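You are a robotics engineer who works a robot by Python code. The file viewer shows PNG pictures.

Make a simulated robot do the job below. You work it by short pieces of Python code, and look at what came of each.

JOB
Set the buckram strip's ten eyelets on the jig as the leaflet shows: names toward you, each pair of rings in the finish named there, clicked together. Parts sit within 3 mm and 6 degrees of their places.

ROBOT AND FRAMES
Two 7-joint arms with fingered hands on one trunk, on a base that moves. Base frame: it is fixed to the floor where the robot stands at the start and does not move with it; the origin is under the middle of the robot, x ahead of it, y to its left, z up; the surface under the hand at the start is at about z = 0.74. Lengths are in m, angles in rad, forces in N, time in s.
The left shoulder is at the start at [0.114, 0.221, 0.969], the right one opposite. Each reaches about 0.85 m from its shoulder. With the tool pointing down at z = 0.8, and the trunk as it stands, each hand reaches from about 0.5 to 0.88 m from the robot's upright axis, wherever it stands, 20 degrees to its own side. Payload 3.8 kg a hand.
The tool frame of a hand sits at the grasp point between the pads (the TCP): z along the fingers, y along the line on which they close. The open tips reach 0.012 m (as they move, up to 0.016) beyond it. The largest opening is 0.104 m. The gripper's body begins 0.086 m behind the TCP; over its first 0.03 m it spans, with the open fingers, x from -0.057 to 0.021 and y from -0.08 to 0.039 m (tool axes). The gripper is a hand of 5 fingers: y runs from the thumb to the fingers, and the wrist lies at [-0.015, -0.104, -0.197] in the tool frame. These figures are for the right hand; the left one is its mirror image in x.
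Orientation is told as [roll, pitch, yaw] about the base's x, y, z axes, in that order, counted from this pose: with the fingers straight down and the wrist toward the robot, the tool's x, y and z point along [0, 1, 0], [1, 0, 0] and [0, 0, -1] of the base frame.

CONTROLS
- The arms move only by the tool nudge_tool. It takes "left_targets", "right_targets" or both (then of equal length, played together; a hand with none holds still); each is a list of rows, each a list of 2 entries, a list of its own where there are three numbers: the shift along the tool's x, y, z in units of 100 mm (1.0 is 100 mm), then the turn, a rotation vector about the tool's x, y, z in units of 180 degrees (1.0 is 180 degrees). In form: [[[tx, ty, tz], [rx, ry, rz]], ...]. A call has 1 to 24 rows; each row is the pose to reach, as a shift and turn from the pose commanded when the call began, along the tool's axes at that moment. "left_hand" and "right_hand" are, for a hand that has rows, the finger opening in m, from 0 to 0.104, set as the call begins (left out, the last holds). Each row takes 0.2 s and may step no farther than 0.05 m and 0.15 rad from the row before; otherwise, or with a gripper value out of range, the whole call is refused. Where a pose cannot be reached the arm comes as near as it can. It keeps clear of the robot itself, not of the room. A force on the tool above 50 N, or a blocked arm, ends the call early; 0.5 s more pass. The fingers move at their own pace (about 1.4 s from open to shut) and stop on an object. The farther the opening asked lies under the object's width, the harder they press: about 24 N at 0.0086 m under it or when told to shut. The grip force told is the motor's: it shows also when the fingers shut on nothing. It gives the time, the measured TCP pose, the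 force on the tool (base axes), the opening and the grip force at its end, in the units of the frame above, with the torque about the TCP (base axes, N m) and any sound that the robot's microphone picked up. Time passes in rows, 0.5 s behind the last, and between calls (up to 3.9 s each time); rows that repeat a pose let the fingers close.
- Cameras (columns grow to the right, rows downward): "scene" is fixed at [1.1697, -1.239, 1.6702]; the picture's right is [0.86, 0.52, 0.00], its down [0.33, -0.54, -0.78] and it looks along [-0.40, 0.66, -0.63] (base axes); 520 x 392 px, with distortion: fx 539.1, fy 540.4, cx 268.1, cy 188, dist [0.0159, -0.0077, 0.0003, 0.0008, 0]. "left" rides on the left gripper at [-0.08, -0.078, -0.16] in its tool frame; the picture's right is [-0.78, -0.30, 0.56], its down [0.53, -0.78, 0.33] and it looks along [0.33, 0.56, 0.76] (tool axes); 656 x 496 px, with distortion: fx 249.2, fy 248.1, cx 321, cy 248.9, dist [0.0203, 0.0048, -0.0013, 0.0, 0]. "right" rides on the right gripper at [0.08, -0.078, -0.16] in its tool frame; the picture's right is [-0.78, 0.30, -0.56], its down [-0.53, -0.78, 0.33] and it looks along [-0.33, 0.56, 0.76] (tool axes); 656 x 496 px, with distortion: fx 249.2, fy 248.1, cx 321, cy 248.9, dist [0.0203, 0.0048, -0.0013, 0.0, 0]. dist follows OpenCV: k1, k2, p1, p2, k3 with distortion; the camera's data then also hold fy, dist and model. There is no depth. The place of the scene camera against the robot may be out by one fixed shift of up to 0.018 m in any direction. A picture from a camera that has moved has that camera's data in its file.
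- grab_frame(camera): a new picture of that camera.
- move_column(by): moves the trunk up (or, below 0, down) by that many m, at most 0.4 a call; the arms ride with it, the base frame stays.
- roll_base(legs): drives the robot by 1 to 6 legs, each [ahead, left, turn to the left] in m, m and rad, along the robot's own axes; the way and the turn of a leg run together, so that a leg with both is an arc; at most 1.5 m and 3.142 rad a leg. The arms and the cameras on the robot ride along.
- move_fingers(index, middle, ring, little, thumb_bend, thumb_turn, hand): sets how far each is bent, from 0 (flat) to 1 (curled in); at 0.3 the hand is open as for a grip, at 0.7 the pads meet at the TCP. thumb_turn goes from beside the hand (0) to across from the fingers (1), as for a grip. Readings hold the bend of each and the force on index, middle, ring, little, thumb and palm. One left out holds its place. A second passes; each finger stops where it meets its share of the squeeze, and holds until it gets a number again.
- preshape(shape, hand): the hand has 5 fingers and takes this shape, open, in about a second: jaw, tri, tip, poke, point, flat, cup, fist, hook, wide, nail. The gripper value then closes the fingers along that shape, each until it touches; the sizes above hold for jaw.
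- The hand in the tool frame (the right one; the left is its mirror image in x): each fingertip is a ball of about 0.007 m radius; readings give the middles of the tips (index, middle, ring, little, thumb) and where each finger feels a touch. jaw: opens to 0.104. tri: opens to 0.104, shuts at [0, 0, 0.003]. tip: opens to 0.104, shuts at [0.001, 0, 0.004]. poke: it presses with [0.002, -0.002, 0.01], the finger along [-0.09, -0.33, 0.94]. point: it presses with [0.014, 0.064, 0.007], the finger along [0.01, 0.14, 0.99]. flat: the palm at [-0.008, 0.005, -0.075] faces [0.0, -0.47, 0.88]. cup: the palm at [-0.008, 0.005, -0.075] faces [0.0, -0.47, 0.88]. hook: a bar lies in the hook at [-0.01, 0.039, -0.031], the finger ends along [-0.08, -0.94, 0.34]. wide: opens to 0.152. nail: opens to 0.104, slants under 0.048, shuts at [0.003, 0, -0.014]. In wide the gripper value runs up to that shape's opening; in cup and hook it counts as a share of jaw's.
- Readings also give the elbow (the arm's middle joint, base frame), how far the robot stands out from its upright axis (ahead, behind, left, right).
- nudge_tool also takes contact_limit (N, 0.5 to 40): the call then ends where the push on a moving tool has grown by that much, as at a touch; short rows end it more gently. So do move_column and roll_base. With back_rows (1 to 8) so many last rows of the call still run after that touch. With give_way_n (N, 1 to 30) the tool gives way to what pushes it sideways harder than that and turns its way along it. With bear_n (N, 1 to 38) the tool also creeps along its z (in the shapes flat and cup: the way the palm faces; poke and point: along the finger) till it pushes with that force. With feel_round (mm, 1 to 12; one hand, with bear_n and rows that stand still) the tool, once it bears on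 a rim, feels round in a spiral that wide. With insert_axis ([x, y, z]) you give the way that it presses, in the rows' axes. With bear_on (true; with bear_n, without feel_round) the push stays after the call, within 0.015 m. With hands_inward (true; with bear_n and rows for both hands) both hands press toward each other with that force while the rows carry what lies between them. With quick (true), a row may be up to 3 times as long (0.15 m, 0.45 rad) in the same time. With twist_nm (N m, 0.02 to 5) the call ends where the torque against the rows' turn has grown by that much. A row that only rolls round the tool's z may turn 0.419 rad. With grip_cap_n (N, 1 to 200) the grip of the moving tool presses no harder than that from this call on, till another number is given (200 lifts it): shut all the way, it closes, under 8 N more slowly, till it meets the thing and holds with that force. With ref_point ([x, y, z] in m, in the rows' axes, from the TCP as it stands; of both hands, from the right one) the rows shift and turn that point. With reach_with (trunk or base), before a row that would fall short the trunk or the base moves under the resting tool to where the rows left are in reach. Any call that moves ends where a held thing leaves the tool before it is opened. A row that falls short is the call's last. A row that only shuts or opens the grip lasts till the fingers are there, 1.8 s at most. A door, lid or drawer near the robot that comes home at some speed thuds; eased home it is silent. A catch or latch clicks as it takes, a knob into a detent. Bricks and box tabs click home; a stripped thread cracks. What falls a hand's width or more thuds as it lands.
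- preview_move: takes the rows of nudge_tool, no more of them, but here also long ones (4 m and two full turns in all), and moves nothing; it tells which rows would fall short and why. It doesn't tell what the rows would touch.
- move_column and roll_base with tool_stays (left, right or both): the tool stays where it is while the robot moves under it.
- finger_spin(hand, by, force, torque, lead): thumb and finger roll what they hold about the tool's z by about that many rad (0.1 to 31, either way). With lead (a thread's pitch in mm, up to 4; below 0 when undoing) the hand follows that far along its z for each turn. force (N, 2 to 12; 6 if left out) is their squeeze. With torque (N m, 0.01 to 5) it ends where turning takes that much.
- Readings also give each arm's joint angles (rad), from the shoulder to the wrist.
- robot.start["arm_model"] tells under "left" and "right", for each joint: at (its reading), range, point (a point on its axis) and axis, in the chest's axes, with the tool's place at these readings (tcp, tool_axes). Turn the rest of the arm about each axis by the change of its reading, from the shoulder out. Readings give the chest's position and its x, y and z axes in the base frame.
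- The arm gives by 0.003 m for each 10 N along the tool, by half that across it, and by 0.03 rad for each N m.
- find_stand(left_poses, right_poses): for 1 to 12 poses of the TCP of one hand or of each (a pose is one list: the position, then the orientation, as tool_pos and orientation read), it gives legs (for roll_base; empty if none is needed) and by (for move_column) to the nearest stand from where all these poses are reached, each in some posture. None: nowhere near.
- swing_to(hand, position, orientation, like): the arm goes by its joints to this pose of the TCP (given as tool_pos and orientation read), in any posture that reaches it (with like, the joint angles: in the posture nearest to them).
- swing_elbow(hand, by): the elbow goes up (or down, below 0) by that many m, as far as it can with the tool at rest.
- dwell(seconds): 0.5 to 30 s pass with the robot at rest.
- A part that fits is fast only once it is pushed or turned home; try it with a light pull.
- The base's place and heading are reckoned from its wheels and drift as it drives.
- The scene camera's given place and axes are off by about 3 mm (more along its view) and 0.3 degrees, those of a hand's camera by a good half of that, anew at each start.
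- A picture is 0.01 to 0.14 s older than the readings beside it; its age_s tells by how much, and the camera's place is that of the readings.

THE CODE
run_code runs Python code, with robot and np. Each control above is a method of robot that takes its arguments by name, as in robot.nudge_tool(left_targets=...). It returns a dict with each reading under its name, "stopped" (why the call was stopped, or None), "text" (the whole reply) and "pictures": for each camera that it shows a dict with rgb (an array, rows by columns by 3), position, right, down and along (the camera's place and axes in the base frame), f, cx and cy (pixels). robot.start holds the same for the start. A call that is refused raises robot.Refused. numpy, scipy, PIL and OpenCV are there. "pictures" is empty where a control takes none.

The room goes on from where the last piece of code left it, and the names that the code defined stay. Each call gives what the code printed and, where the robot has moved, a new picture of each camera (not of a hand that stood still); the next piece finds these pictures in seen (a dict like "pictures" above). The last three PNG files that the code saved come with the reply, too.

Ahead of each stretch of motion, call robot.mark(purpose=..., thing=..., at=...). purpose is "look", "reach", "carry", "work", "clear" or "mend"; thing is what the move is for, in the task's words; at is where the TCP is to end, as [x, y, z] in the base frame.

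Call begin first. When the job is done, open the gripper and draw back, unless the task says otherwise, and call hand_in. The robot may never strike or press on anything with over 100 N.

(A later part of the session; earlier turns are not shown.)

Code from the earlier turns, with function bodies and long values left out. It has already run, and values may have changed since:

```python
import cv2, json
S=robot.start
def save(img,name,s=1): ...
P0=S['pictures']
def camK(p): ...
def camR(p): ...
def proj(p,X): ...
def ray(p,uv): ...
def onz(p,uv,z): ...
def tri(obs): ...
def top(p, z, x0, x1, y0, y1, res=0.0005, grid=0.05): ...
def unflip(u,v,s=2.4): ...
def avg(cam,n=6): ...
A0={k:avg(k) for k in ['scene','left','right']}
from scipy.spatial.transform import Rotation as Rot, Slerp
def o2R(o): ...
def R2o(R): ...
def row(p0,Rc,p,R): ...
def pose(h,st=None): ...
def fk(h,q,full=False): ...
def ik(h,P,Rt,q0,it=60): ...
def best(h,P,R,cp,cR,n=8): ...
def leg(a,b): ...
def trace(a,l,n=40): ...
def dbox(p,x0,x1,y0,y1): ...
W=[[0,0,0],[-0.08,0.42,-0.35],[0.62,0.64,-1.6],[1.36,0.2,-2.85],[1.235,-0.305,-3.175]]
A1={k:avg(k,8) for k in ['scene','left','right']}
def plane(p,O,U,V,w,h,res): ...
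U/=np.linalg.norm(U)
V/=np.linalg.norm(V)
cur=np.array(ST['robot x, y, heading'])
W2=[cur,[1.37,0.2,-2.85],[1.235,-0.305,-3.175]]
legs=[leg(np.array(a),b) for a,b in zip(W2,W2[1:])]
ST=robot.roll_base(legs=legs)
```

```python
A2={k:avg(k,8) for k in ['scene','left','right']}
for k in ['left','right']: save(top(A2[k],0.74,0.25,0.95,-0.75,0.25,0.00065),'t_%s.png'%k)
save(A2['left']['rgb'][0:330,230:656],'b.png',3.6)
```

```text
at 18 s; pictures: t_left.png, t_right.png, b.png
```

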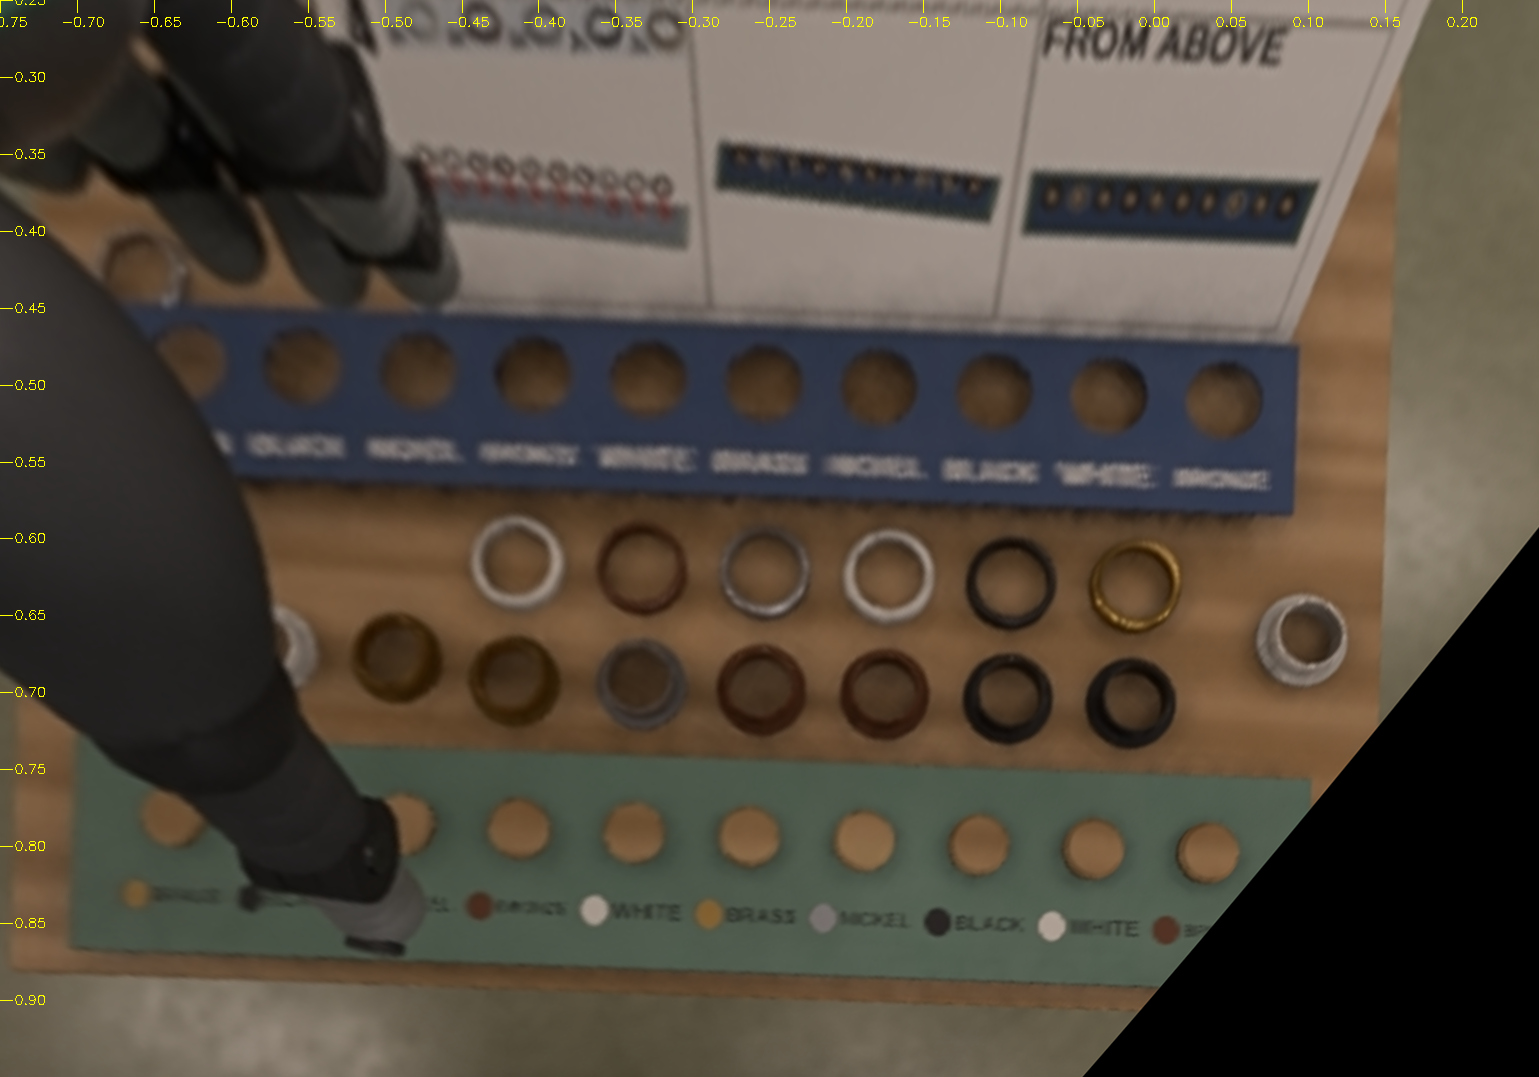

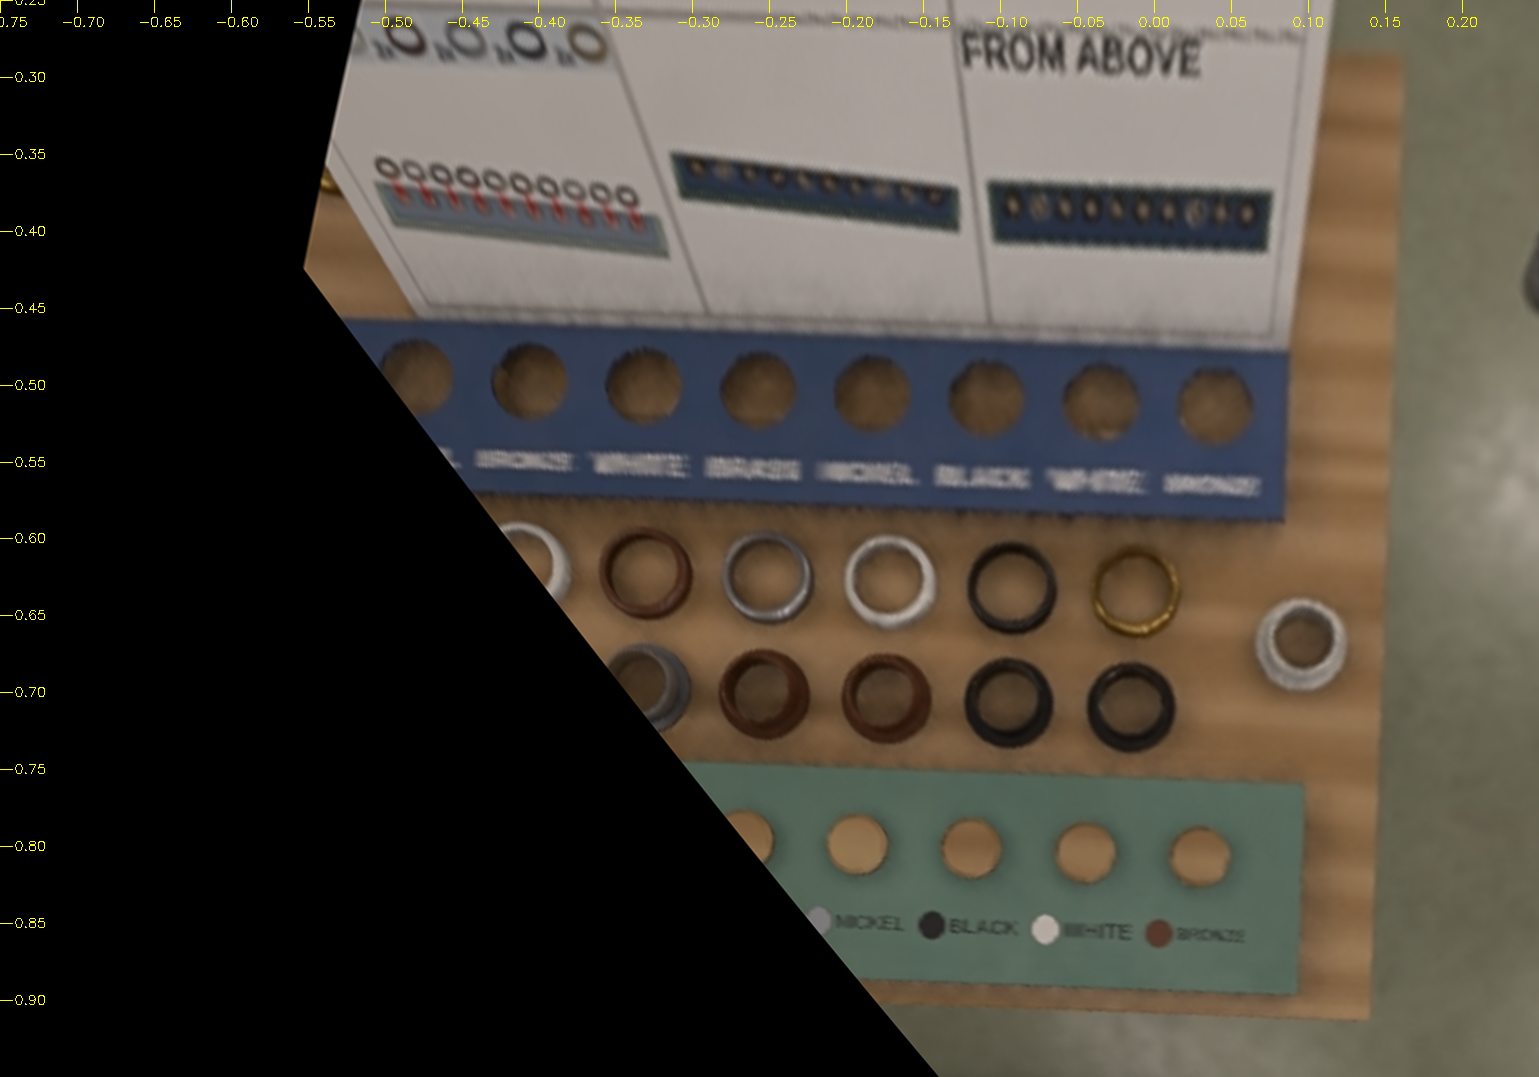

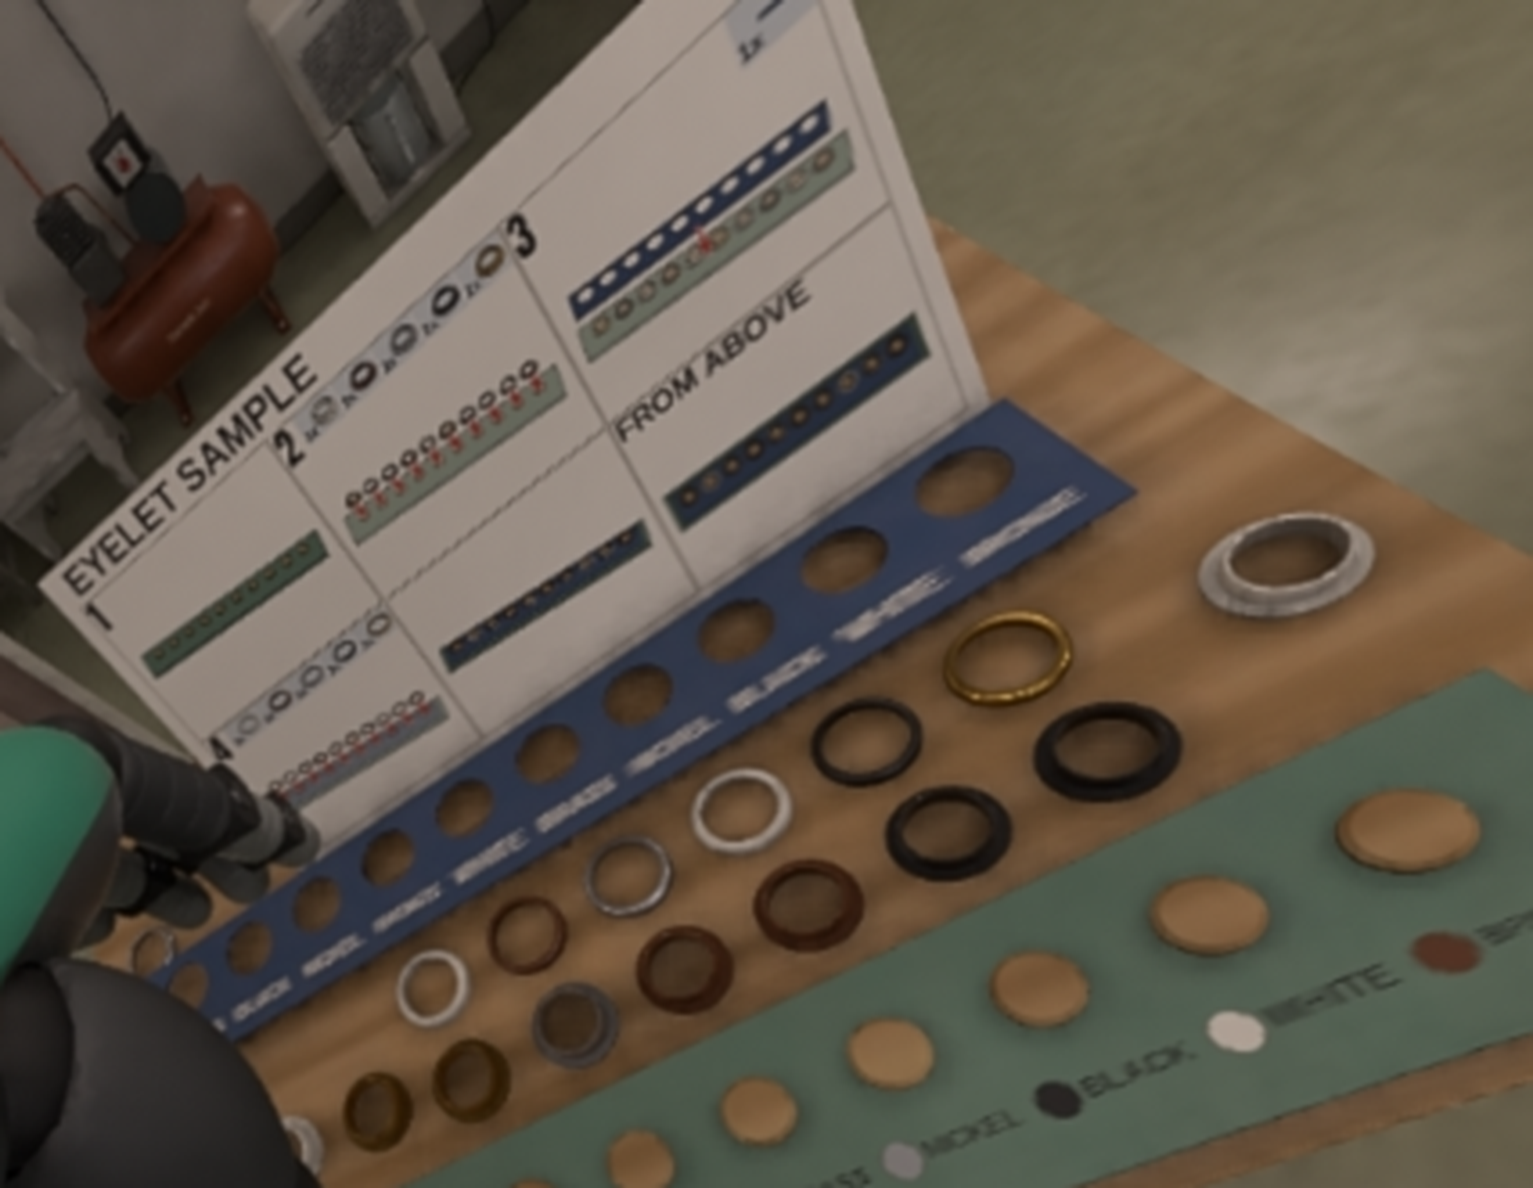

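```python
print({k:v for k,v in robot.grab_frame(camera='left').items() if k not in('pictures',)})
def intool(h,st,p):
    P,R=pose(h,st);return R.T@(p['position']-P),R.T@camR(p).T
for h in ['left','right']:
    for st,p in [(S,P0[h]),(S,A0[h]),(ST,ST['pictures'][h]),(ST,A2[h])]:
        t,Rm=intool(h,st,p);print(h,(t*1000).round(2),Rot.from_matrix(Rm).as_rotvec().round(4))
print(repr(ST['left_tool_pos']),repr(A2['left']['position']))
save(A2['left']['rgb'][120:270,460:656],'a.png',7)
save(A1['right']['rgb'][0:200,0:240],'b.png',6)
save(A0['right']['rgb'][0:230,0:260],'c.png',6)
```

```text
{'stopped': None, 'text': 'taken', 'taken': ''}
Traceback (most recent call last):
  File "code12", line 6, in <module>
    for st,p in [(S,P0[h]),(S,A0[h]),(ST,ST['pictures'][h]),(ST,A2[h])]:
                                         ~~~~~~~~~~~~~~^^^
KeyError: 'left'
at 18 s; pictures: none, as the robot has not moved
```

```python
for h in ['left','right']:
    for st,p in [(S,P0[h]),(S,A0[h]),(ST,seen[h]),(ST,A2[h])]:
        t,Rm=intool(h,st,p);print(h,(t*1000).round(2),Rot.from_matrix(Rm).as_rotvec().round(4))
print(repr(ST['left_tool_pos']),repr(A2['left']['position']))
save(A2['left']['rgb'][120:270,460:656],'a.png',7)
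save(A1['right']['rgb'][0:200,0:240],'b.png',6)
save(A0['right']['rgb'][0:230,0:260],'c.png',6)
```

```text
left [ -79.6   -76.24 -160.88] [-0.6749 -0.6678 -2.5055]
left [ -79.6   -76.24 -160.88] [-0.6749 -0.6678 -2.5055]
left [ -80.95  -77.69 -161.98] [-0.6743 -0.6761 -2.5087]
left [ -80.95  -77.69 -161.98] [-0.6743 -0.6761 -2.5087]
right [  81.9   -78.14 -159.98] [-0.6743  0.6712  2.5083]
right [  81.9   -78.14 -159.98] [-0.6743  0.6712  2.5083]
right [  77.89  -76.74 -160.44] [-0.6769  0.6714  2.5086]
right [  77.89  -76.74 -160.44] [-0.6769  0.6714  2.5086]
[0.8345, -0.2959, 1.1524] array([ 0.912 , -0.2152,  1.3146])
at 18 s; pictures: a.png, b.png, c.png
```

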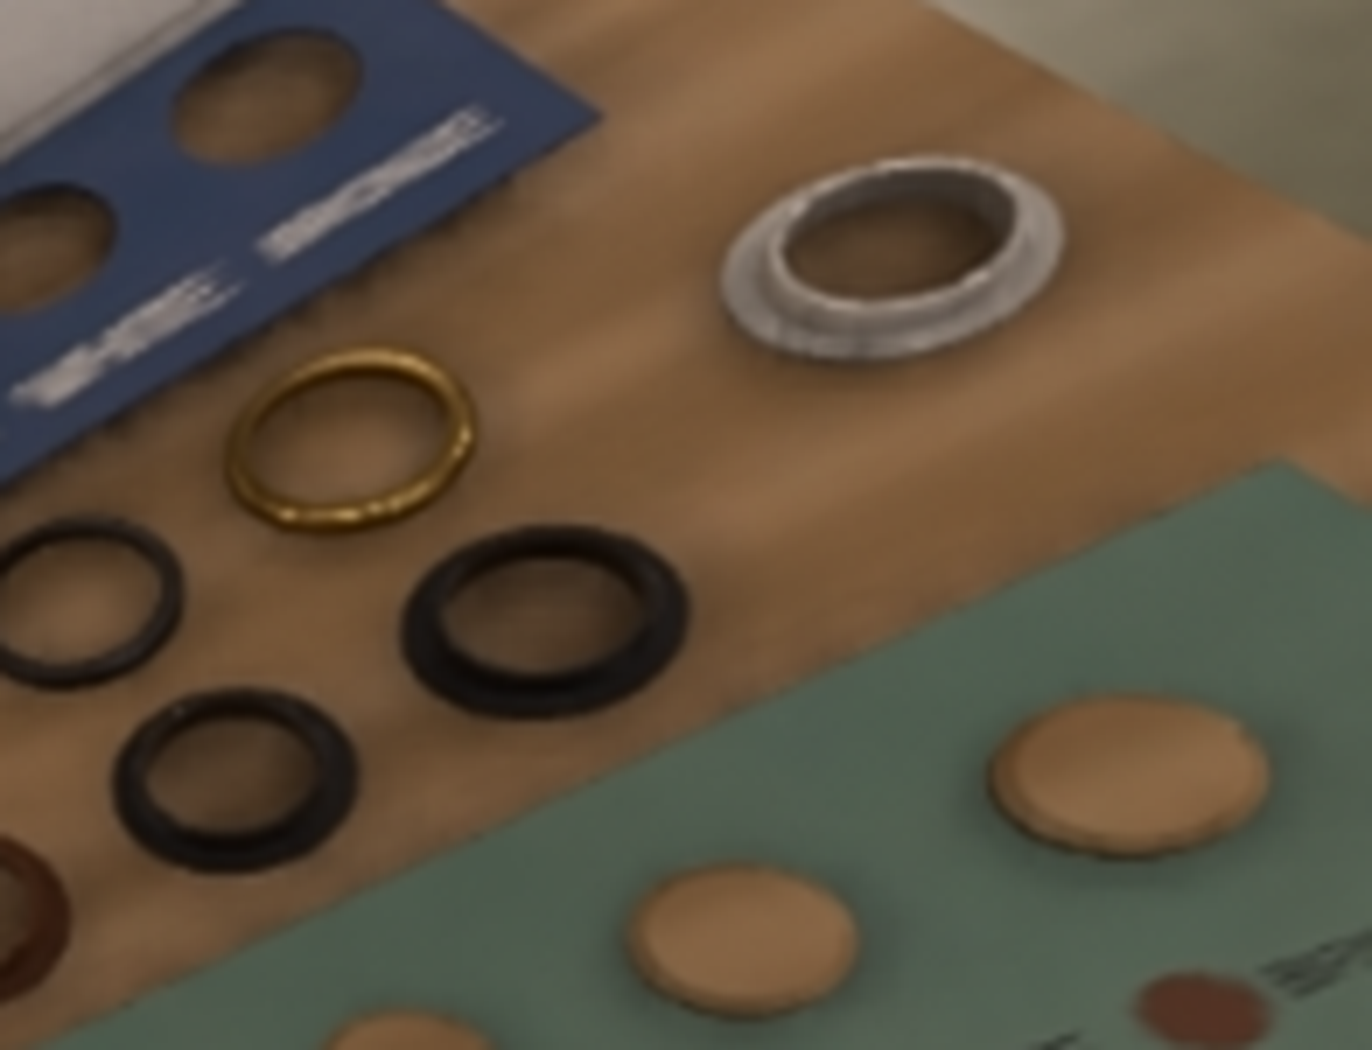

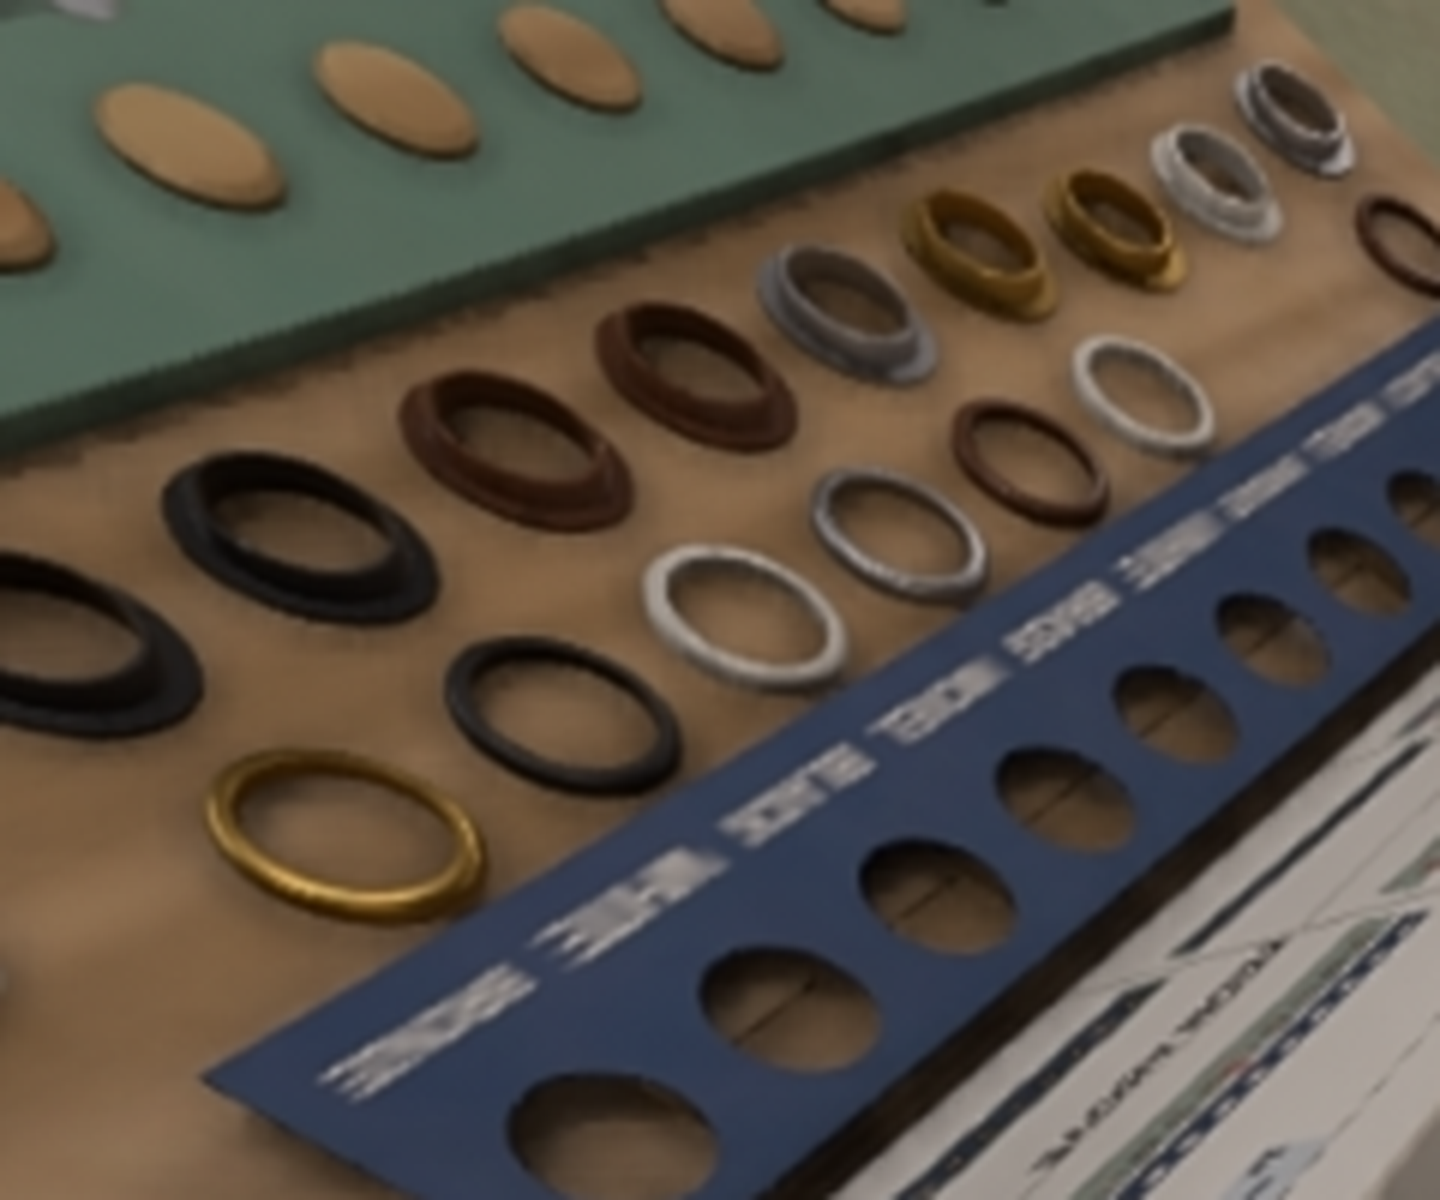

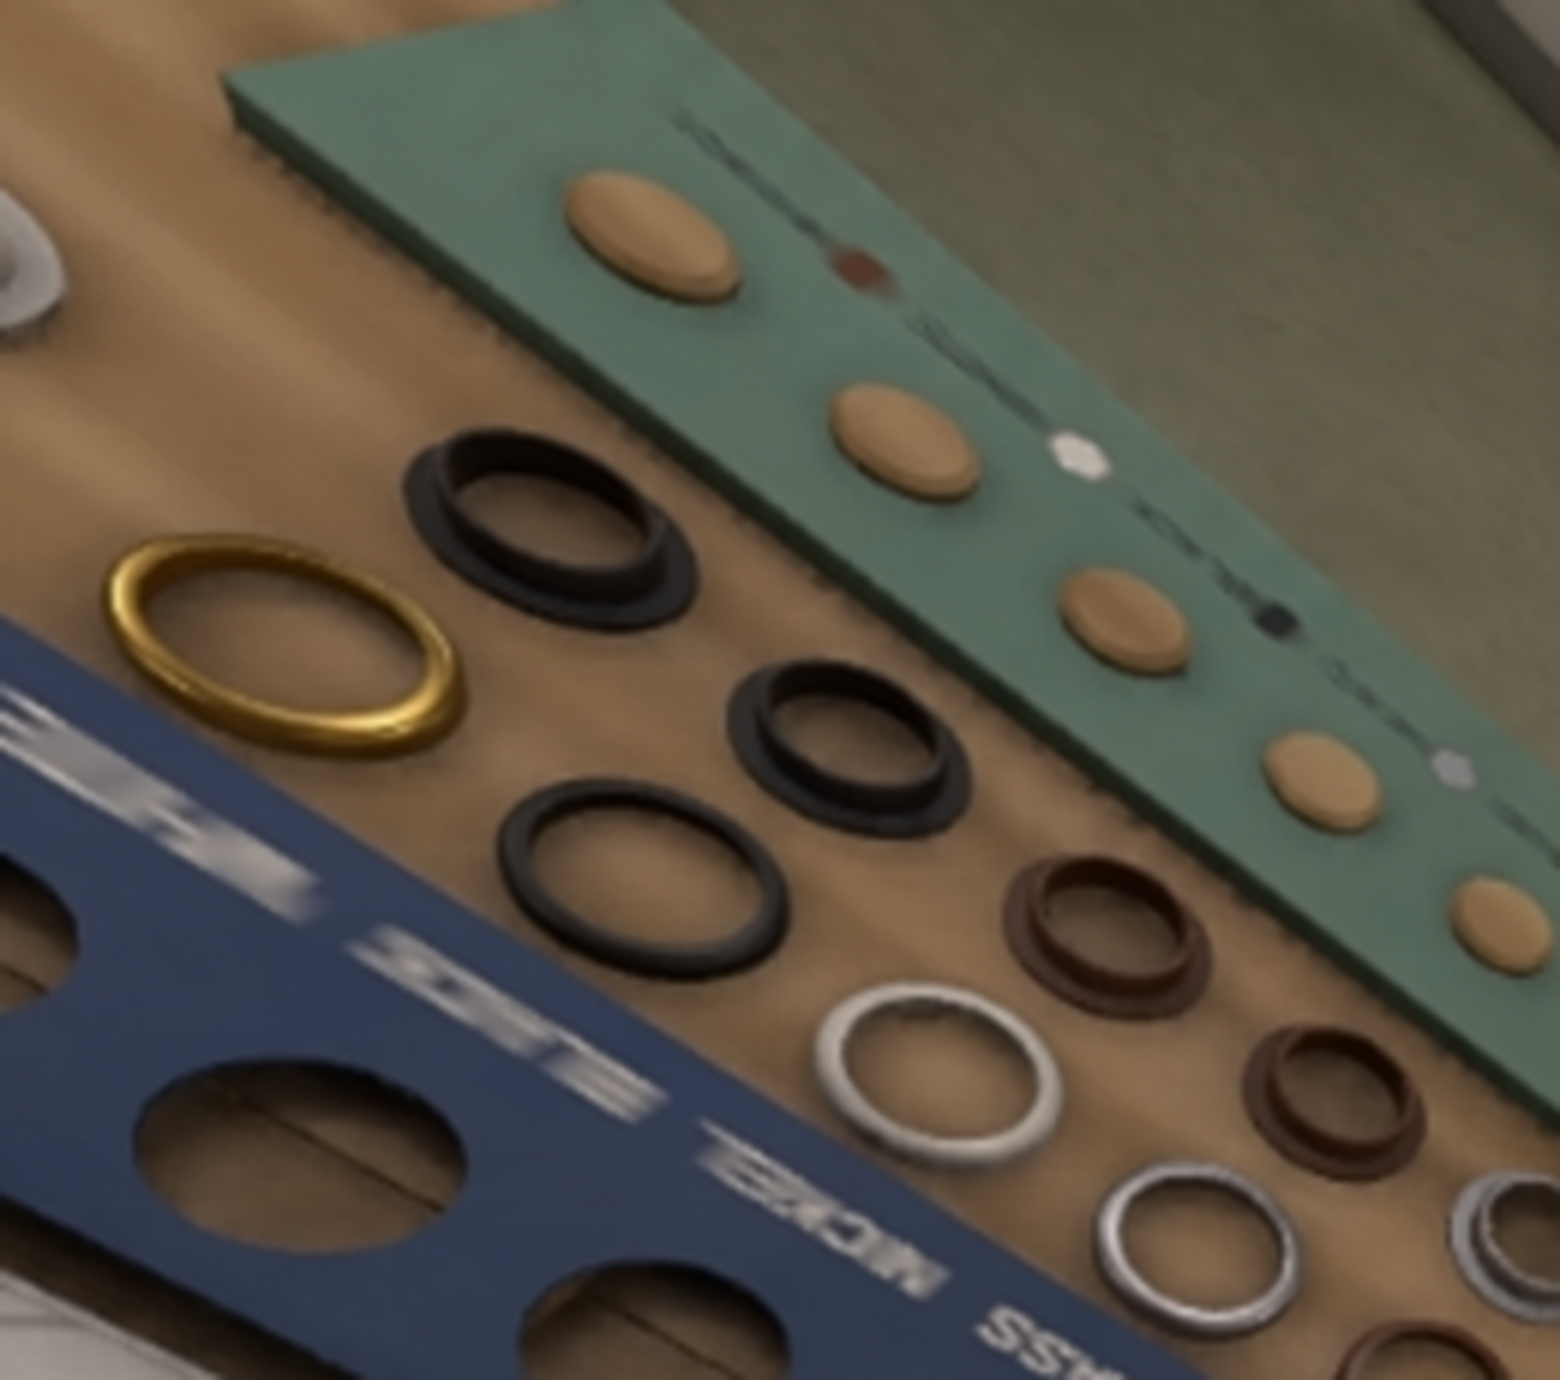

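```python
from scipy.optimize import least_squares
from scipy.ndimage import map_coordinates, gaussian_filter1d
def samp(p,X):
    uv=proj(p,X);im=p.get('rgbf');im=p['rgb'].astype(np.float32) if im is None else im
    u=uv[...,0].astype(np.float32);v=uv[...,1].astype(np.float32)
    out=cv2.remap(im,u,v,cv2.INTER_CUBIC,borderMode=cv2.BORDER_REPLICATE)
    ok=(u>1)&(v>1)&(u<im.shape[1]-2)&(v<im.shape[0]-2)
    return out,ok
def fitc(p,c,r,z,w=0.004,n=72,freer=True,angs=None,iters=3):
    c=np.array(c[:2],float)
    a=np.linspace(0,2*np.pi,n,endpoint=False) if angs is None else np.asarray(angs)
    d=np.c_[np.cos(a),np.sin(a)]
    for it in range(iters):
        rs=np.arange(r-w,r+w,0.0001)
        X=np.concatenate([c+d[:,None,:]*rs[None,:,None],np.full((len(a),len(rs),1),z)],-1)
        v,ok=samp(p,X);g=np.linalg.norm(gaussian_filter1d(np.sqrt(np.maximum(v,0)+4),4,axis=1,order=1,mode='nearest'),axis=2)
        i=g.argmax(1);good=ok.all(1)&(i>0)&(i<len(rs)-1)
        if good.sum()<len(a)*0.5: return None
        E=(c+d*rs[i][:,None])[good]
        f=(lambda q:np.linalg.norm(E-q[:2],axis=1)-q[2]) if freer else (lambda q:np.linalg.norm(E-q[:2],axis=1)-r)
        s=least_squares(f,np.r_[c,r] if freer else c,loss='cauchy',f_scale=0.0004,x_scale=0.001)
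        c=s.x[:2];r=s.x[2] if freer else r;res=f(s.x);w=max(w*0.7,0.002)
    return c,r,np.mean(np.abs(res)<0.0007)*good.mean()
uj=np.array([0.0335,1,0]);uj/=np.linalg.norm(uj)
views={'0L':A0['left'],'0R':A0['right'],'1L':A1['left'],'1R':A1['right'],'2L':A2['left'],'2R':A2['right']}
def blob(p,c,z,R,mode):
    # coarse centre of a patch that differs from its ground
    res=0.001;g=np.arange(-R,R+1e-9,res);X=np.stack(list(np.meshgrid(c[0]+g,c[1]+g,indexing='ij'))+[np.full((len(g),len(g)),z)],-1)
    v,ok=samp(p,X)
    if not ok.all(): return None
    bg=np.median(np.r_[v[0],v[-1],v[:,0],v[:,-1]],0);m=(np.linalg.norm(v-bg,axis=2)>mode).astype(np.uint8)
    n,lab,st,cen=cv2.connectedComponentsWithStats(m)
    if n<2:return None
    k=1+np.argmin(np.linalg.norm(cen[1:]-len(g)/2,axis=1)+100*(st[1:,4]<60))
    return np.array([c[0]+g[0]+cen[k][1]*res,c[1]+g[0]+cen[k][0]*res])
obs=[]
for nm,p in views.items():
    s=''
    for i in range(10):
        c=np.array([0.833,-0.655,0])+uj*0.073*i
        b=blob(p,c,0.752,0.022,25)
        f=fitc(p,b,0.009,0.752,0.003) if b is not None else None
        if f and f[2]>0.7 and 0.0075<f[1]<0.0105: obs.append((nm,'d',i,proj(p,np.r_[f[0],0.752])));s+=' d%d(%.4f %.4f r%.1f)'%(i,*f[0],f[1]*1e3)
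    for i in range(10):
        c=np.array([0.497,-0.618,0])+uj*0.073*i
        b=blob(p,c,0.755,0.036,25)
        f=fitc(p,b,0.024,0.755,0.004) if b is not None else None
        if f and f[2]>0.6 and 0.022<f[1]<0.026: obs.append((nm,'h',i,proj(p,np.r_[f[0],0.755])));s+=' h%d(%.4f %.4f r%.1f)'%(i,*f[0],f[1]*1e3)
    print(nm,s)
```

```text
0L  d6(0.8423 -0.2113 r7.8) d8(0.8496 -0.0654 r8.5) d9(0.8522 0.0079 r7.8) h5(0.5047 -0.2470 r24.0) h6(0.5076 -0.1740 r24.1) h7(0.5109 -0.1013 r24.1) h8(0.5140 -0.0283 r24.2) h9(0.5171 0.0451 r24.4)
0R  d2(0.8271 -0.4996 r7.9) d4(0.8324 -0.3545 r8.3) d6(0.8383 -0.2103 r7.9) d8(0.8439 -0.0655 r8.2) h1(0.4909 -0.5351 r24.0) h2(0.4938 -0.4630 r24.1) h3(0.4967 -0.3903 r24.0) h4(0.4995 -0.3181 r24.0) h5(0.5023 -0.2457 r24.0) h6(0.5052 -0.1732 r24.0)
1L  d9(0.8519 0.0083 r7.5) h4(0.5023 -0.3180 r23.8) h5(0.5051 -0.2450 r23.5) h7(0.5109 -0.0986 r23.8) h8(0.5141 -0.0259 r24.2) h9(0.5170 0.0470 r24.2)
1R  h3(0.4986 -0.3855 r23.6) h5(0.5042 -0.2396 r24.0) h6(0.5074 -0.1673 r23.8) h7(0.5101 -0.0941 r23.8) h8(0.5131 -0.0217 r23.9) h9(0.5163 0.0508 r24.2)
2L  d0(0.8326 -0.6519 r8.1) d3(0.8400 -0.4342 r8.2) d4(0.8427 -0.3607 r9.0) d5(0.8454 -0.2878 r8.6) d6(0.8480 -0.2152 r8.6) d7(0.8505 -0.1424 r8.5) d8(0.8529 -0.0697 r8.9) h2(0.5010 -0.4712 r23.9) h5(0.5093 -0.2529 r24.1) h6(0.5119 -0.1800 r24.2) h7(0.5146 -0.1064 r23.7) h8(0.5172 -0.0341 r24.2) h9(0.5203 0.0389 r24.4)
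2R  d7(0.8523 -0.1414 r8.4) d8(0.8548 -0.0693 r8.8) d9(0.8575 0.0030 r8.6) h3(0.5083 -0.3956 r24.1) h4(0.5111 -0.3230 r23.9) h5(0.5140 -0.2508 r23.9) h6(0.5161 -0.1785 r24.0) h7(0.5182 -0.1063 r23.6) h8(0.5204 -0.0337 r23.8) h9(0.5236 0.0385 r24.0)
at 18 s; pictures: none, as the robot has not moved
```

```python
for A in [A0,A1,A2]:
    l,r=A['left'],A['right']
    print((camR(l)@(r['position']-l['position'])*1e3).round(2),Rot.from_matrix(camR(l)@camR(r).T).as_rotvec().round(4))
def orth(M):
    U_,_,Vt=np.linalg.svd(M);return U_@Vt
def fkpose(h,st):
    cR=orth(np.array(st['chest axes']).T);P,R=fk(h,st[h+'_joint angles']);return np.array(st['chest position'])+cR@P,cR@R
for h in ['left','right']:
    for st,p in [(S,P0[h]),(ST,A2[h])]:
        P,R=fkpose(h,st);print(h,(R.T@(p['position']-P)*1e3).round(2),Rot.from_matrix(R.T@camR(p).T).as_rotvec().round(4))
CMD={h:pose(h) for h in ['left','right']}
PSI=np.pi-0.036
def YR(d=0.): return o2R([0,0,PSI+d])
def path(start,wps,v=0.04,w=0.12,blend=0.03,n=None):
    # smooth rows through way points [(P,R)...], corners rounded, eased at both ends
    Ps=[np.array(start[0],float)]+[np.array(a[0],float) for a in wps];Rs=[start[1]]+[a[1] for a in wps]
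    d=np.array([max(np.linalg.norm(b-a),1e-6,Rot.from_matrix(Ra.T@Rb).magnitude()*v/w) for a,b,Ra,Rb in zip(Ps,Ps[1:],Rs,Rs[1:])])
    s=np.r_[0,np.cumsum(d)];Lh=s[-1];Ps=np.array(Ps);sl=Slerp(s,Rot.from_matrix(Rs))
    if n is None: n=max(1,int(np.ceil(Lh/v+(1.5 if Lh>v*0.6 else 0))))
    sp=np.minimum(1,np.minimum((np.arange(n)+0.8)/2.0,(n-np.arange(n)-0.3)/2.0));t=np.cumsum(sp)/sp.sum()*Lh
    out=[]
    for x in t:
        b=min(blend,x,Lh-x);xs=np.clip(np.linspace(x-b,x+b,9),0,Lh)
        out.append((np.array([np.interp(xs,s,Ps[:,k]).mean() for k in range(3)]),sl(np.clip(x,0,Lh)).as_matrix()))
    return out
def rowsof(h,pts): return [row(CMD[h][0],CMD[h][1],P,R) for P,R in pts]
pl=path(CMD['left'],[([0.70,-0.49,0.85],YR(0))]);pr=path(CMD['right'],[([0.69,0.09,0.85],YR(0))],n=len(pl))
print(len(pl));print(robot.preview_move(left_targets=rowsof('left',pl),right_targets=rowsof('right',pr))['text'])
```

```text
[ 165.12 -123.42  -60.88] [ 0.0014  0.7249 -1.1596]
[ 166.72 -124.27  -63.81] [ 0.0048  0.7227 -1.1591]
[ 166.56 -124.71  -60.88] [ 0.0034  0.7243 -1.1569]
left [ -80.4   -77.11 -161.34] [-0.6754 -0.6703 -2.5054]
left [ -80.23  -76.79 -161.44] [-0.6742 -0.6738 -2.5081]
right [  80.94  -76.58 -159.52] [-0.6734  0.6715  2.5065]
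right [  79.27  -75.52 -159.77] [-0.6759  0.6725  2.5078]
12
every row is in reach
left fingertips at the last pose, as now bent (base frame): [[0.642, -0.481, 0.848], [0.64, -0.498, 0.847], [0.639, -0.515, 0.851], [0.641, -0.53, 0.87], [0.758, -0.491, 0.849]]
right fingertips at the last pose, as now bent (base frame): [[0.632, 0.089, 0.848], [0.632, 0.106, 0.847], [0.633, 0.123, 0.851], [0.635, 0.138, 0.87], [0.75, 0.09, 0.849]]
at 18 s; pictures: scene
```

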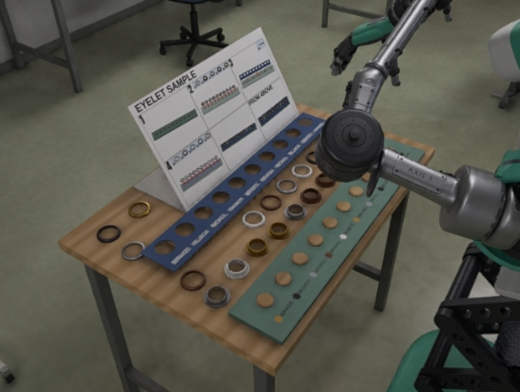

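```python
LOG=[]
def show(st,hs=('left','right')):
    for h in hs:
        print(h,'pos',st[h+'_tool_pos'],'ori',st[h+'_orientation'],'F',st[h+'_ft_force'],'T',st[h+'_torque'],'gap',st[h+'_finger_gap'],'grip',st[h+'_finger_force'],st[h+'_finger forces'],'elb',st[h+'_elbow'])
    known={'stopped','text','time','pictures','trunk travel left (down, up)','robot x, y, heading','stands out','chest position','chest axes'}
    std=['tool_pos','orientation','ft_force','torque','finger_gap','finger_force','shape','bend','finger forces','fingertips','joint angles','elbow']
    ex={k:v for k,v in st.items() if k not in known and not any(k==h+'_'+s for h in('left','right') for s in std)}
    print('t',st['time'],'stopped',st['stopped'],ex if ex else '')
def go(left=None,right=None,lh=None,rh=None,quiet=False,**kw):
    global ST
    a={}
    if left is not None: a['left_targets']=rowsof('left',left)
    if right is not None: a['right_targets']=rowsof('right',right)
    if lh is not None:a['left_hand']=float(lh)
    if rh is not None:a['right_hand']=float(rh)
    ST=robot.nudge_tool(**a,**kw)
    hs=[h for h,x in(('left',left),('right',right)) if x is not None]
    for h,x in(('left',left),('right',right)):
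        if x is not None: CMD[h]=(np.array(x[-1][0],float),x[-1][1])
    LOG.append(({h:CMD[h] for h in hs},{k:v for k,v in ST.items() if k!='pictures'}))
    if not quiet or ST['stopped']: show(ST,hs)
    return ST
robot.mark(purpose='reach',thing='brass and white barrel rings',at=[0.68,-0.49,0.755])
robot.preshape(shape='tri',hand='left');robot.preshape(shape='tri',hand='right')
pl=path(CMD['left'],[([0.69,-0.49,0.85],YR(0))]);pr=path(CMD['right'],[([0.68,0.096,0.85],YR(0))],n=len(pl))
go(pl,pr,0.058,0.058);print(ST['text'])
```

```text
left pos [0.689, -0.4885, 0.8508] ori [0.001, -0.002, 3.105] F [0.5, -0.2, 0.2] T [0.01, -0.01, -0.02] gap 0.0572 grip 0.1 [0.1, 0.0, 0.0, 0.1, 0.0, 0.0] elb [1.0135, -0.7548, 1.0738]
right pos [0.6792, 0.0965, 0.8513] ori [0.003, 0.002, 3.106] F [-0.8, -0.5, 0.1] T [-0.02, 0.02, 0.01] gap 0.0577 grip 0.1 [0.1, 0.1, 0.0, 0.0, 0.0, 0.0] elb [1.0687, 0.1575, 1.1992]
t 22.3 stopped None {"left joints allow a turn about the tool's z of": [2.793, -2.443], "right joints allow a turn about the tool's z of": [1.92, 0.0]}
time: 22.3
left_tool_pos: [0.689, -0.4885, 0.8508]
left_orientation: [0.001, -0.002, 3.105]
left_ft_force: [0.5, -0.2, 0.2]
left_torque: [0.01, -0.01, -0.02]
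left_finger_gap: 0.0572
left_finger_force: 0.1
left_shape: tri
left_bend: [0.48, 0.47, 0.95, 0.96, 0.48, 1.0]
left_finger forces: [0.1, 0.0, 0.0, 0.1, 0.0, 0.0]
left_fingertips: [[-0.0092, 0.0361, 0.0038], [0.009, 0.0367, 0.0038], [0.0241, -0.0071, -0.0542], [0.0367, -0.0077, -0.063], [-0.0002, -0.0363, 0.003]]
left_joint angles: [1.536, 0.962, -1.511, 1.878, 0.873, -1.121, 1.035]
left_elbow: [1.0135, -0.7548, 1.0738]
right_tool_pos: [0.6792, 0.0965, 0.8513]
right_orientation: [0.003, 0.002, 3.106]
right_ft_force: [-0.8, -0.5, 0.1]
right_torque: [-0.02, 0.02, 0.01]
right_finger_gap: 0.0577
right_finger_force: 0.1
right_shape: tri
right_bend: [0.48, 0.48, 0.95, 0.96, 0.48, 1.0]
right_finger forces: [0.1, 0.1, 0.0, 0.0, 0.0, 0.0]
right_fingertips: [[0.0087, 0.0364, 0.004], [-0.0085, 0.0358, 0.0034], [-0.0245, -0.0065, -0.0542], [-0.0354, -0.0077, -0.0615], [0.0003, -0.037, 0.0027]]
right_joint angles: [-0.654, 2.11, 0.374, 1.627, 1.541, -0.463, 0.613]
right_elbow: [1.0687, 0.1575, 1.1992]
left joints allow a turn about the tool's z of: [2.793, -2.443]
right joints allow a turn about the tool's z of: [1.92, 0.0]
trunk travel left (down, up): [-0.196, 0.261]
robot x, y, heading: [1.2633, -0.3112, 3.136]
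stands out: [0.657, 0.366, 0.512, 0.539]
chest position: [1.2425, -0.3082, 1.1218]
chest axes: [[-0.984, 0.0076, -0.1778], [-0.0077, -1.0, 0.0001], [-0.1778, 0.0015, 0.9841]]
at 22 s; pictures: scene, right, left
```

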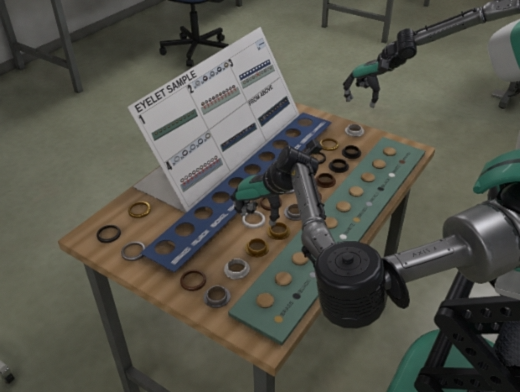

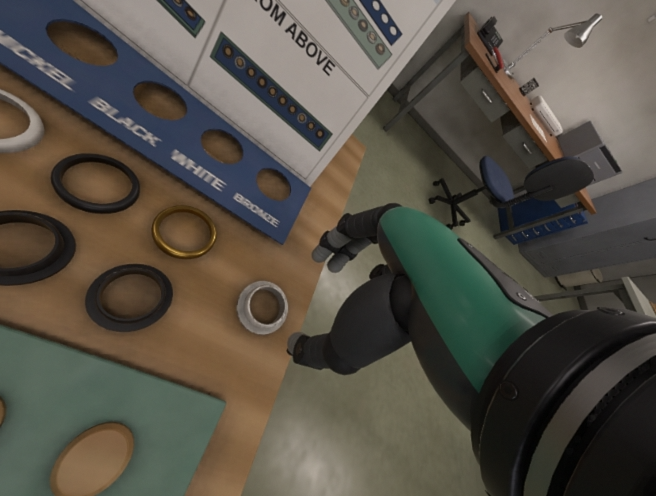

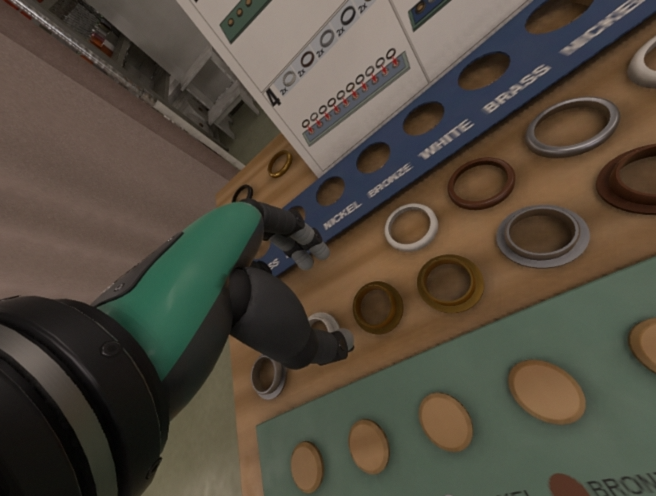

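```python
A3={k:avg(k,8) for k in ['left','right']}
save(A3['left']['rgb'][150:470,340:656],'a.png',4.5)
save(A3['right']['rgb'][130:496,0:366],'b.png',4)
save(np.vstack([top(A3['left'],0.745,0.56,0.88,-0.72,0.16,0.0006),top(A3['right'],0.745,0.56,0.88,-0.72,0.16,0.0006)]),'c.png')
```

```text
at 22 s; pictures: a.png, b.png, c.png
```

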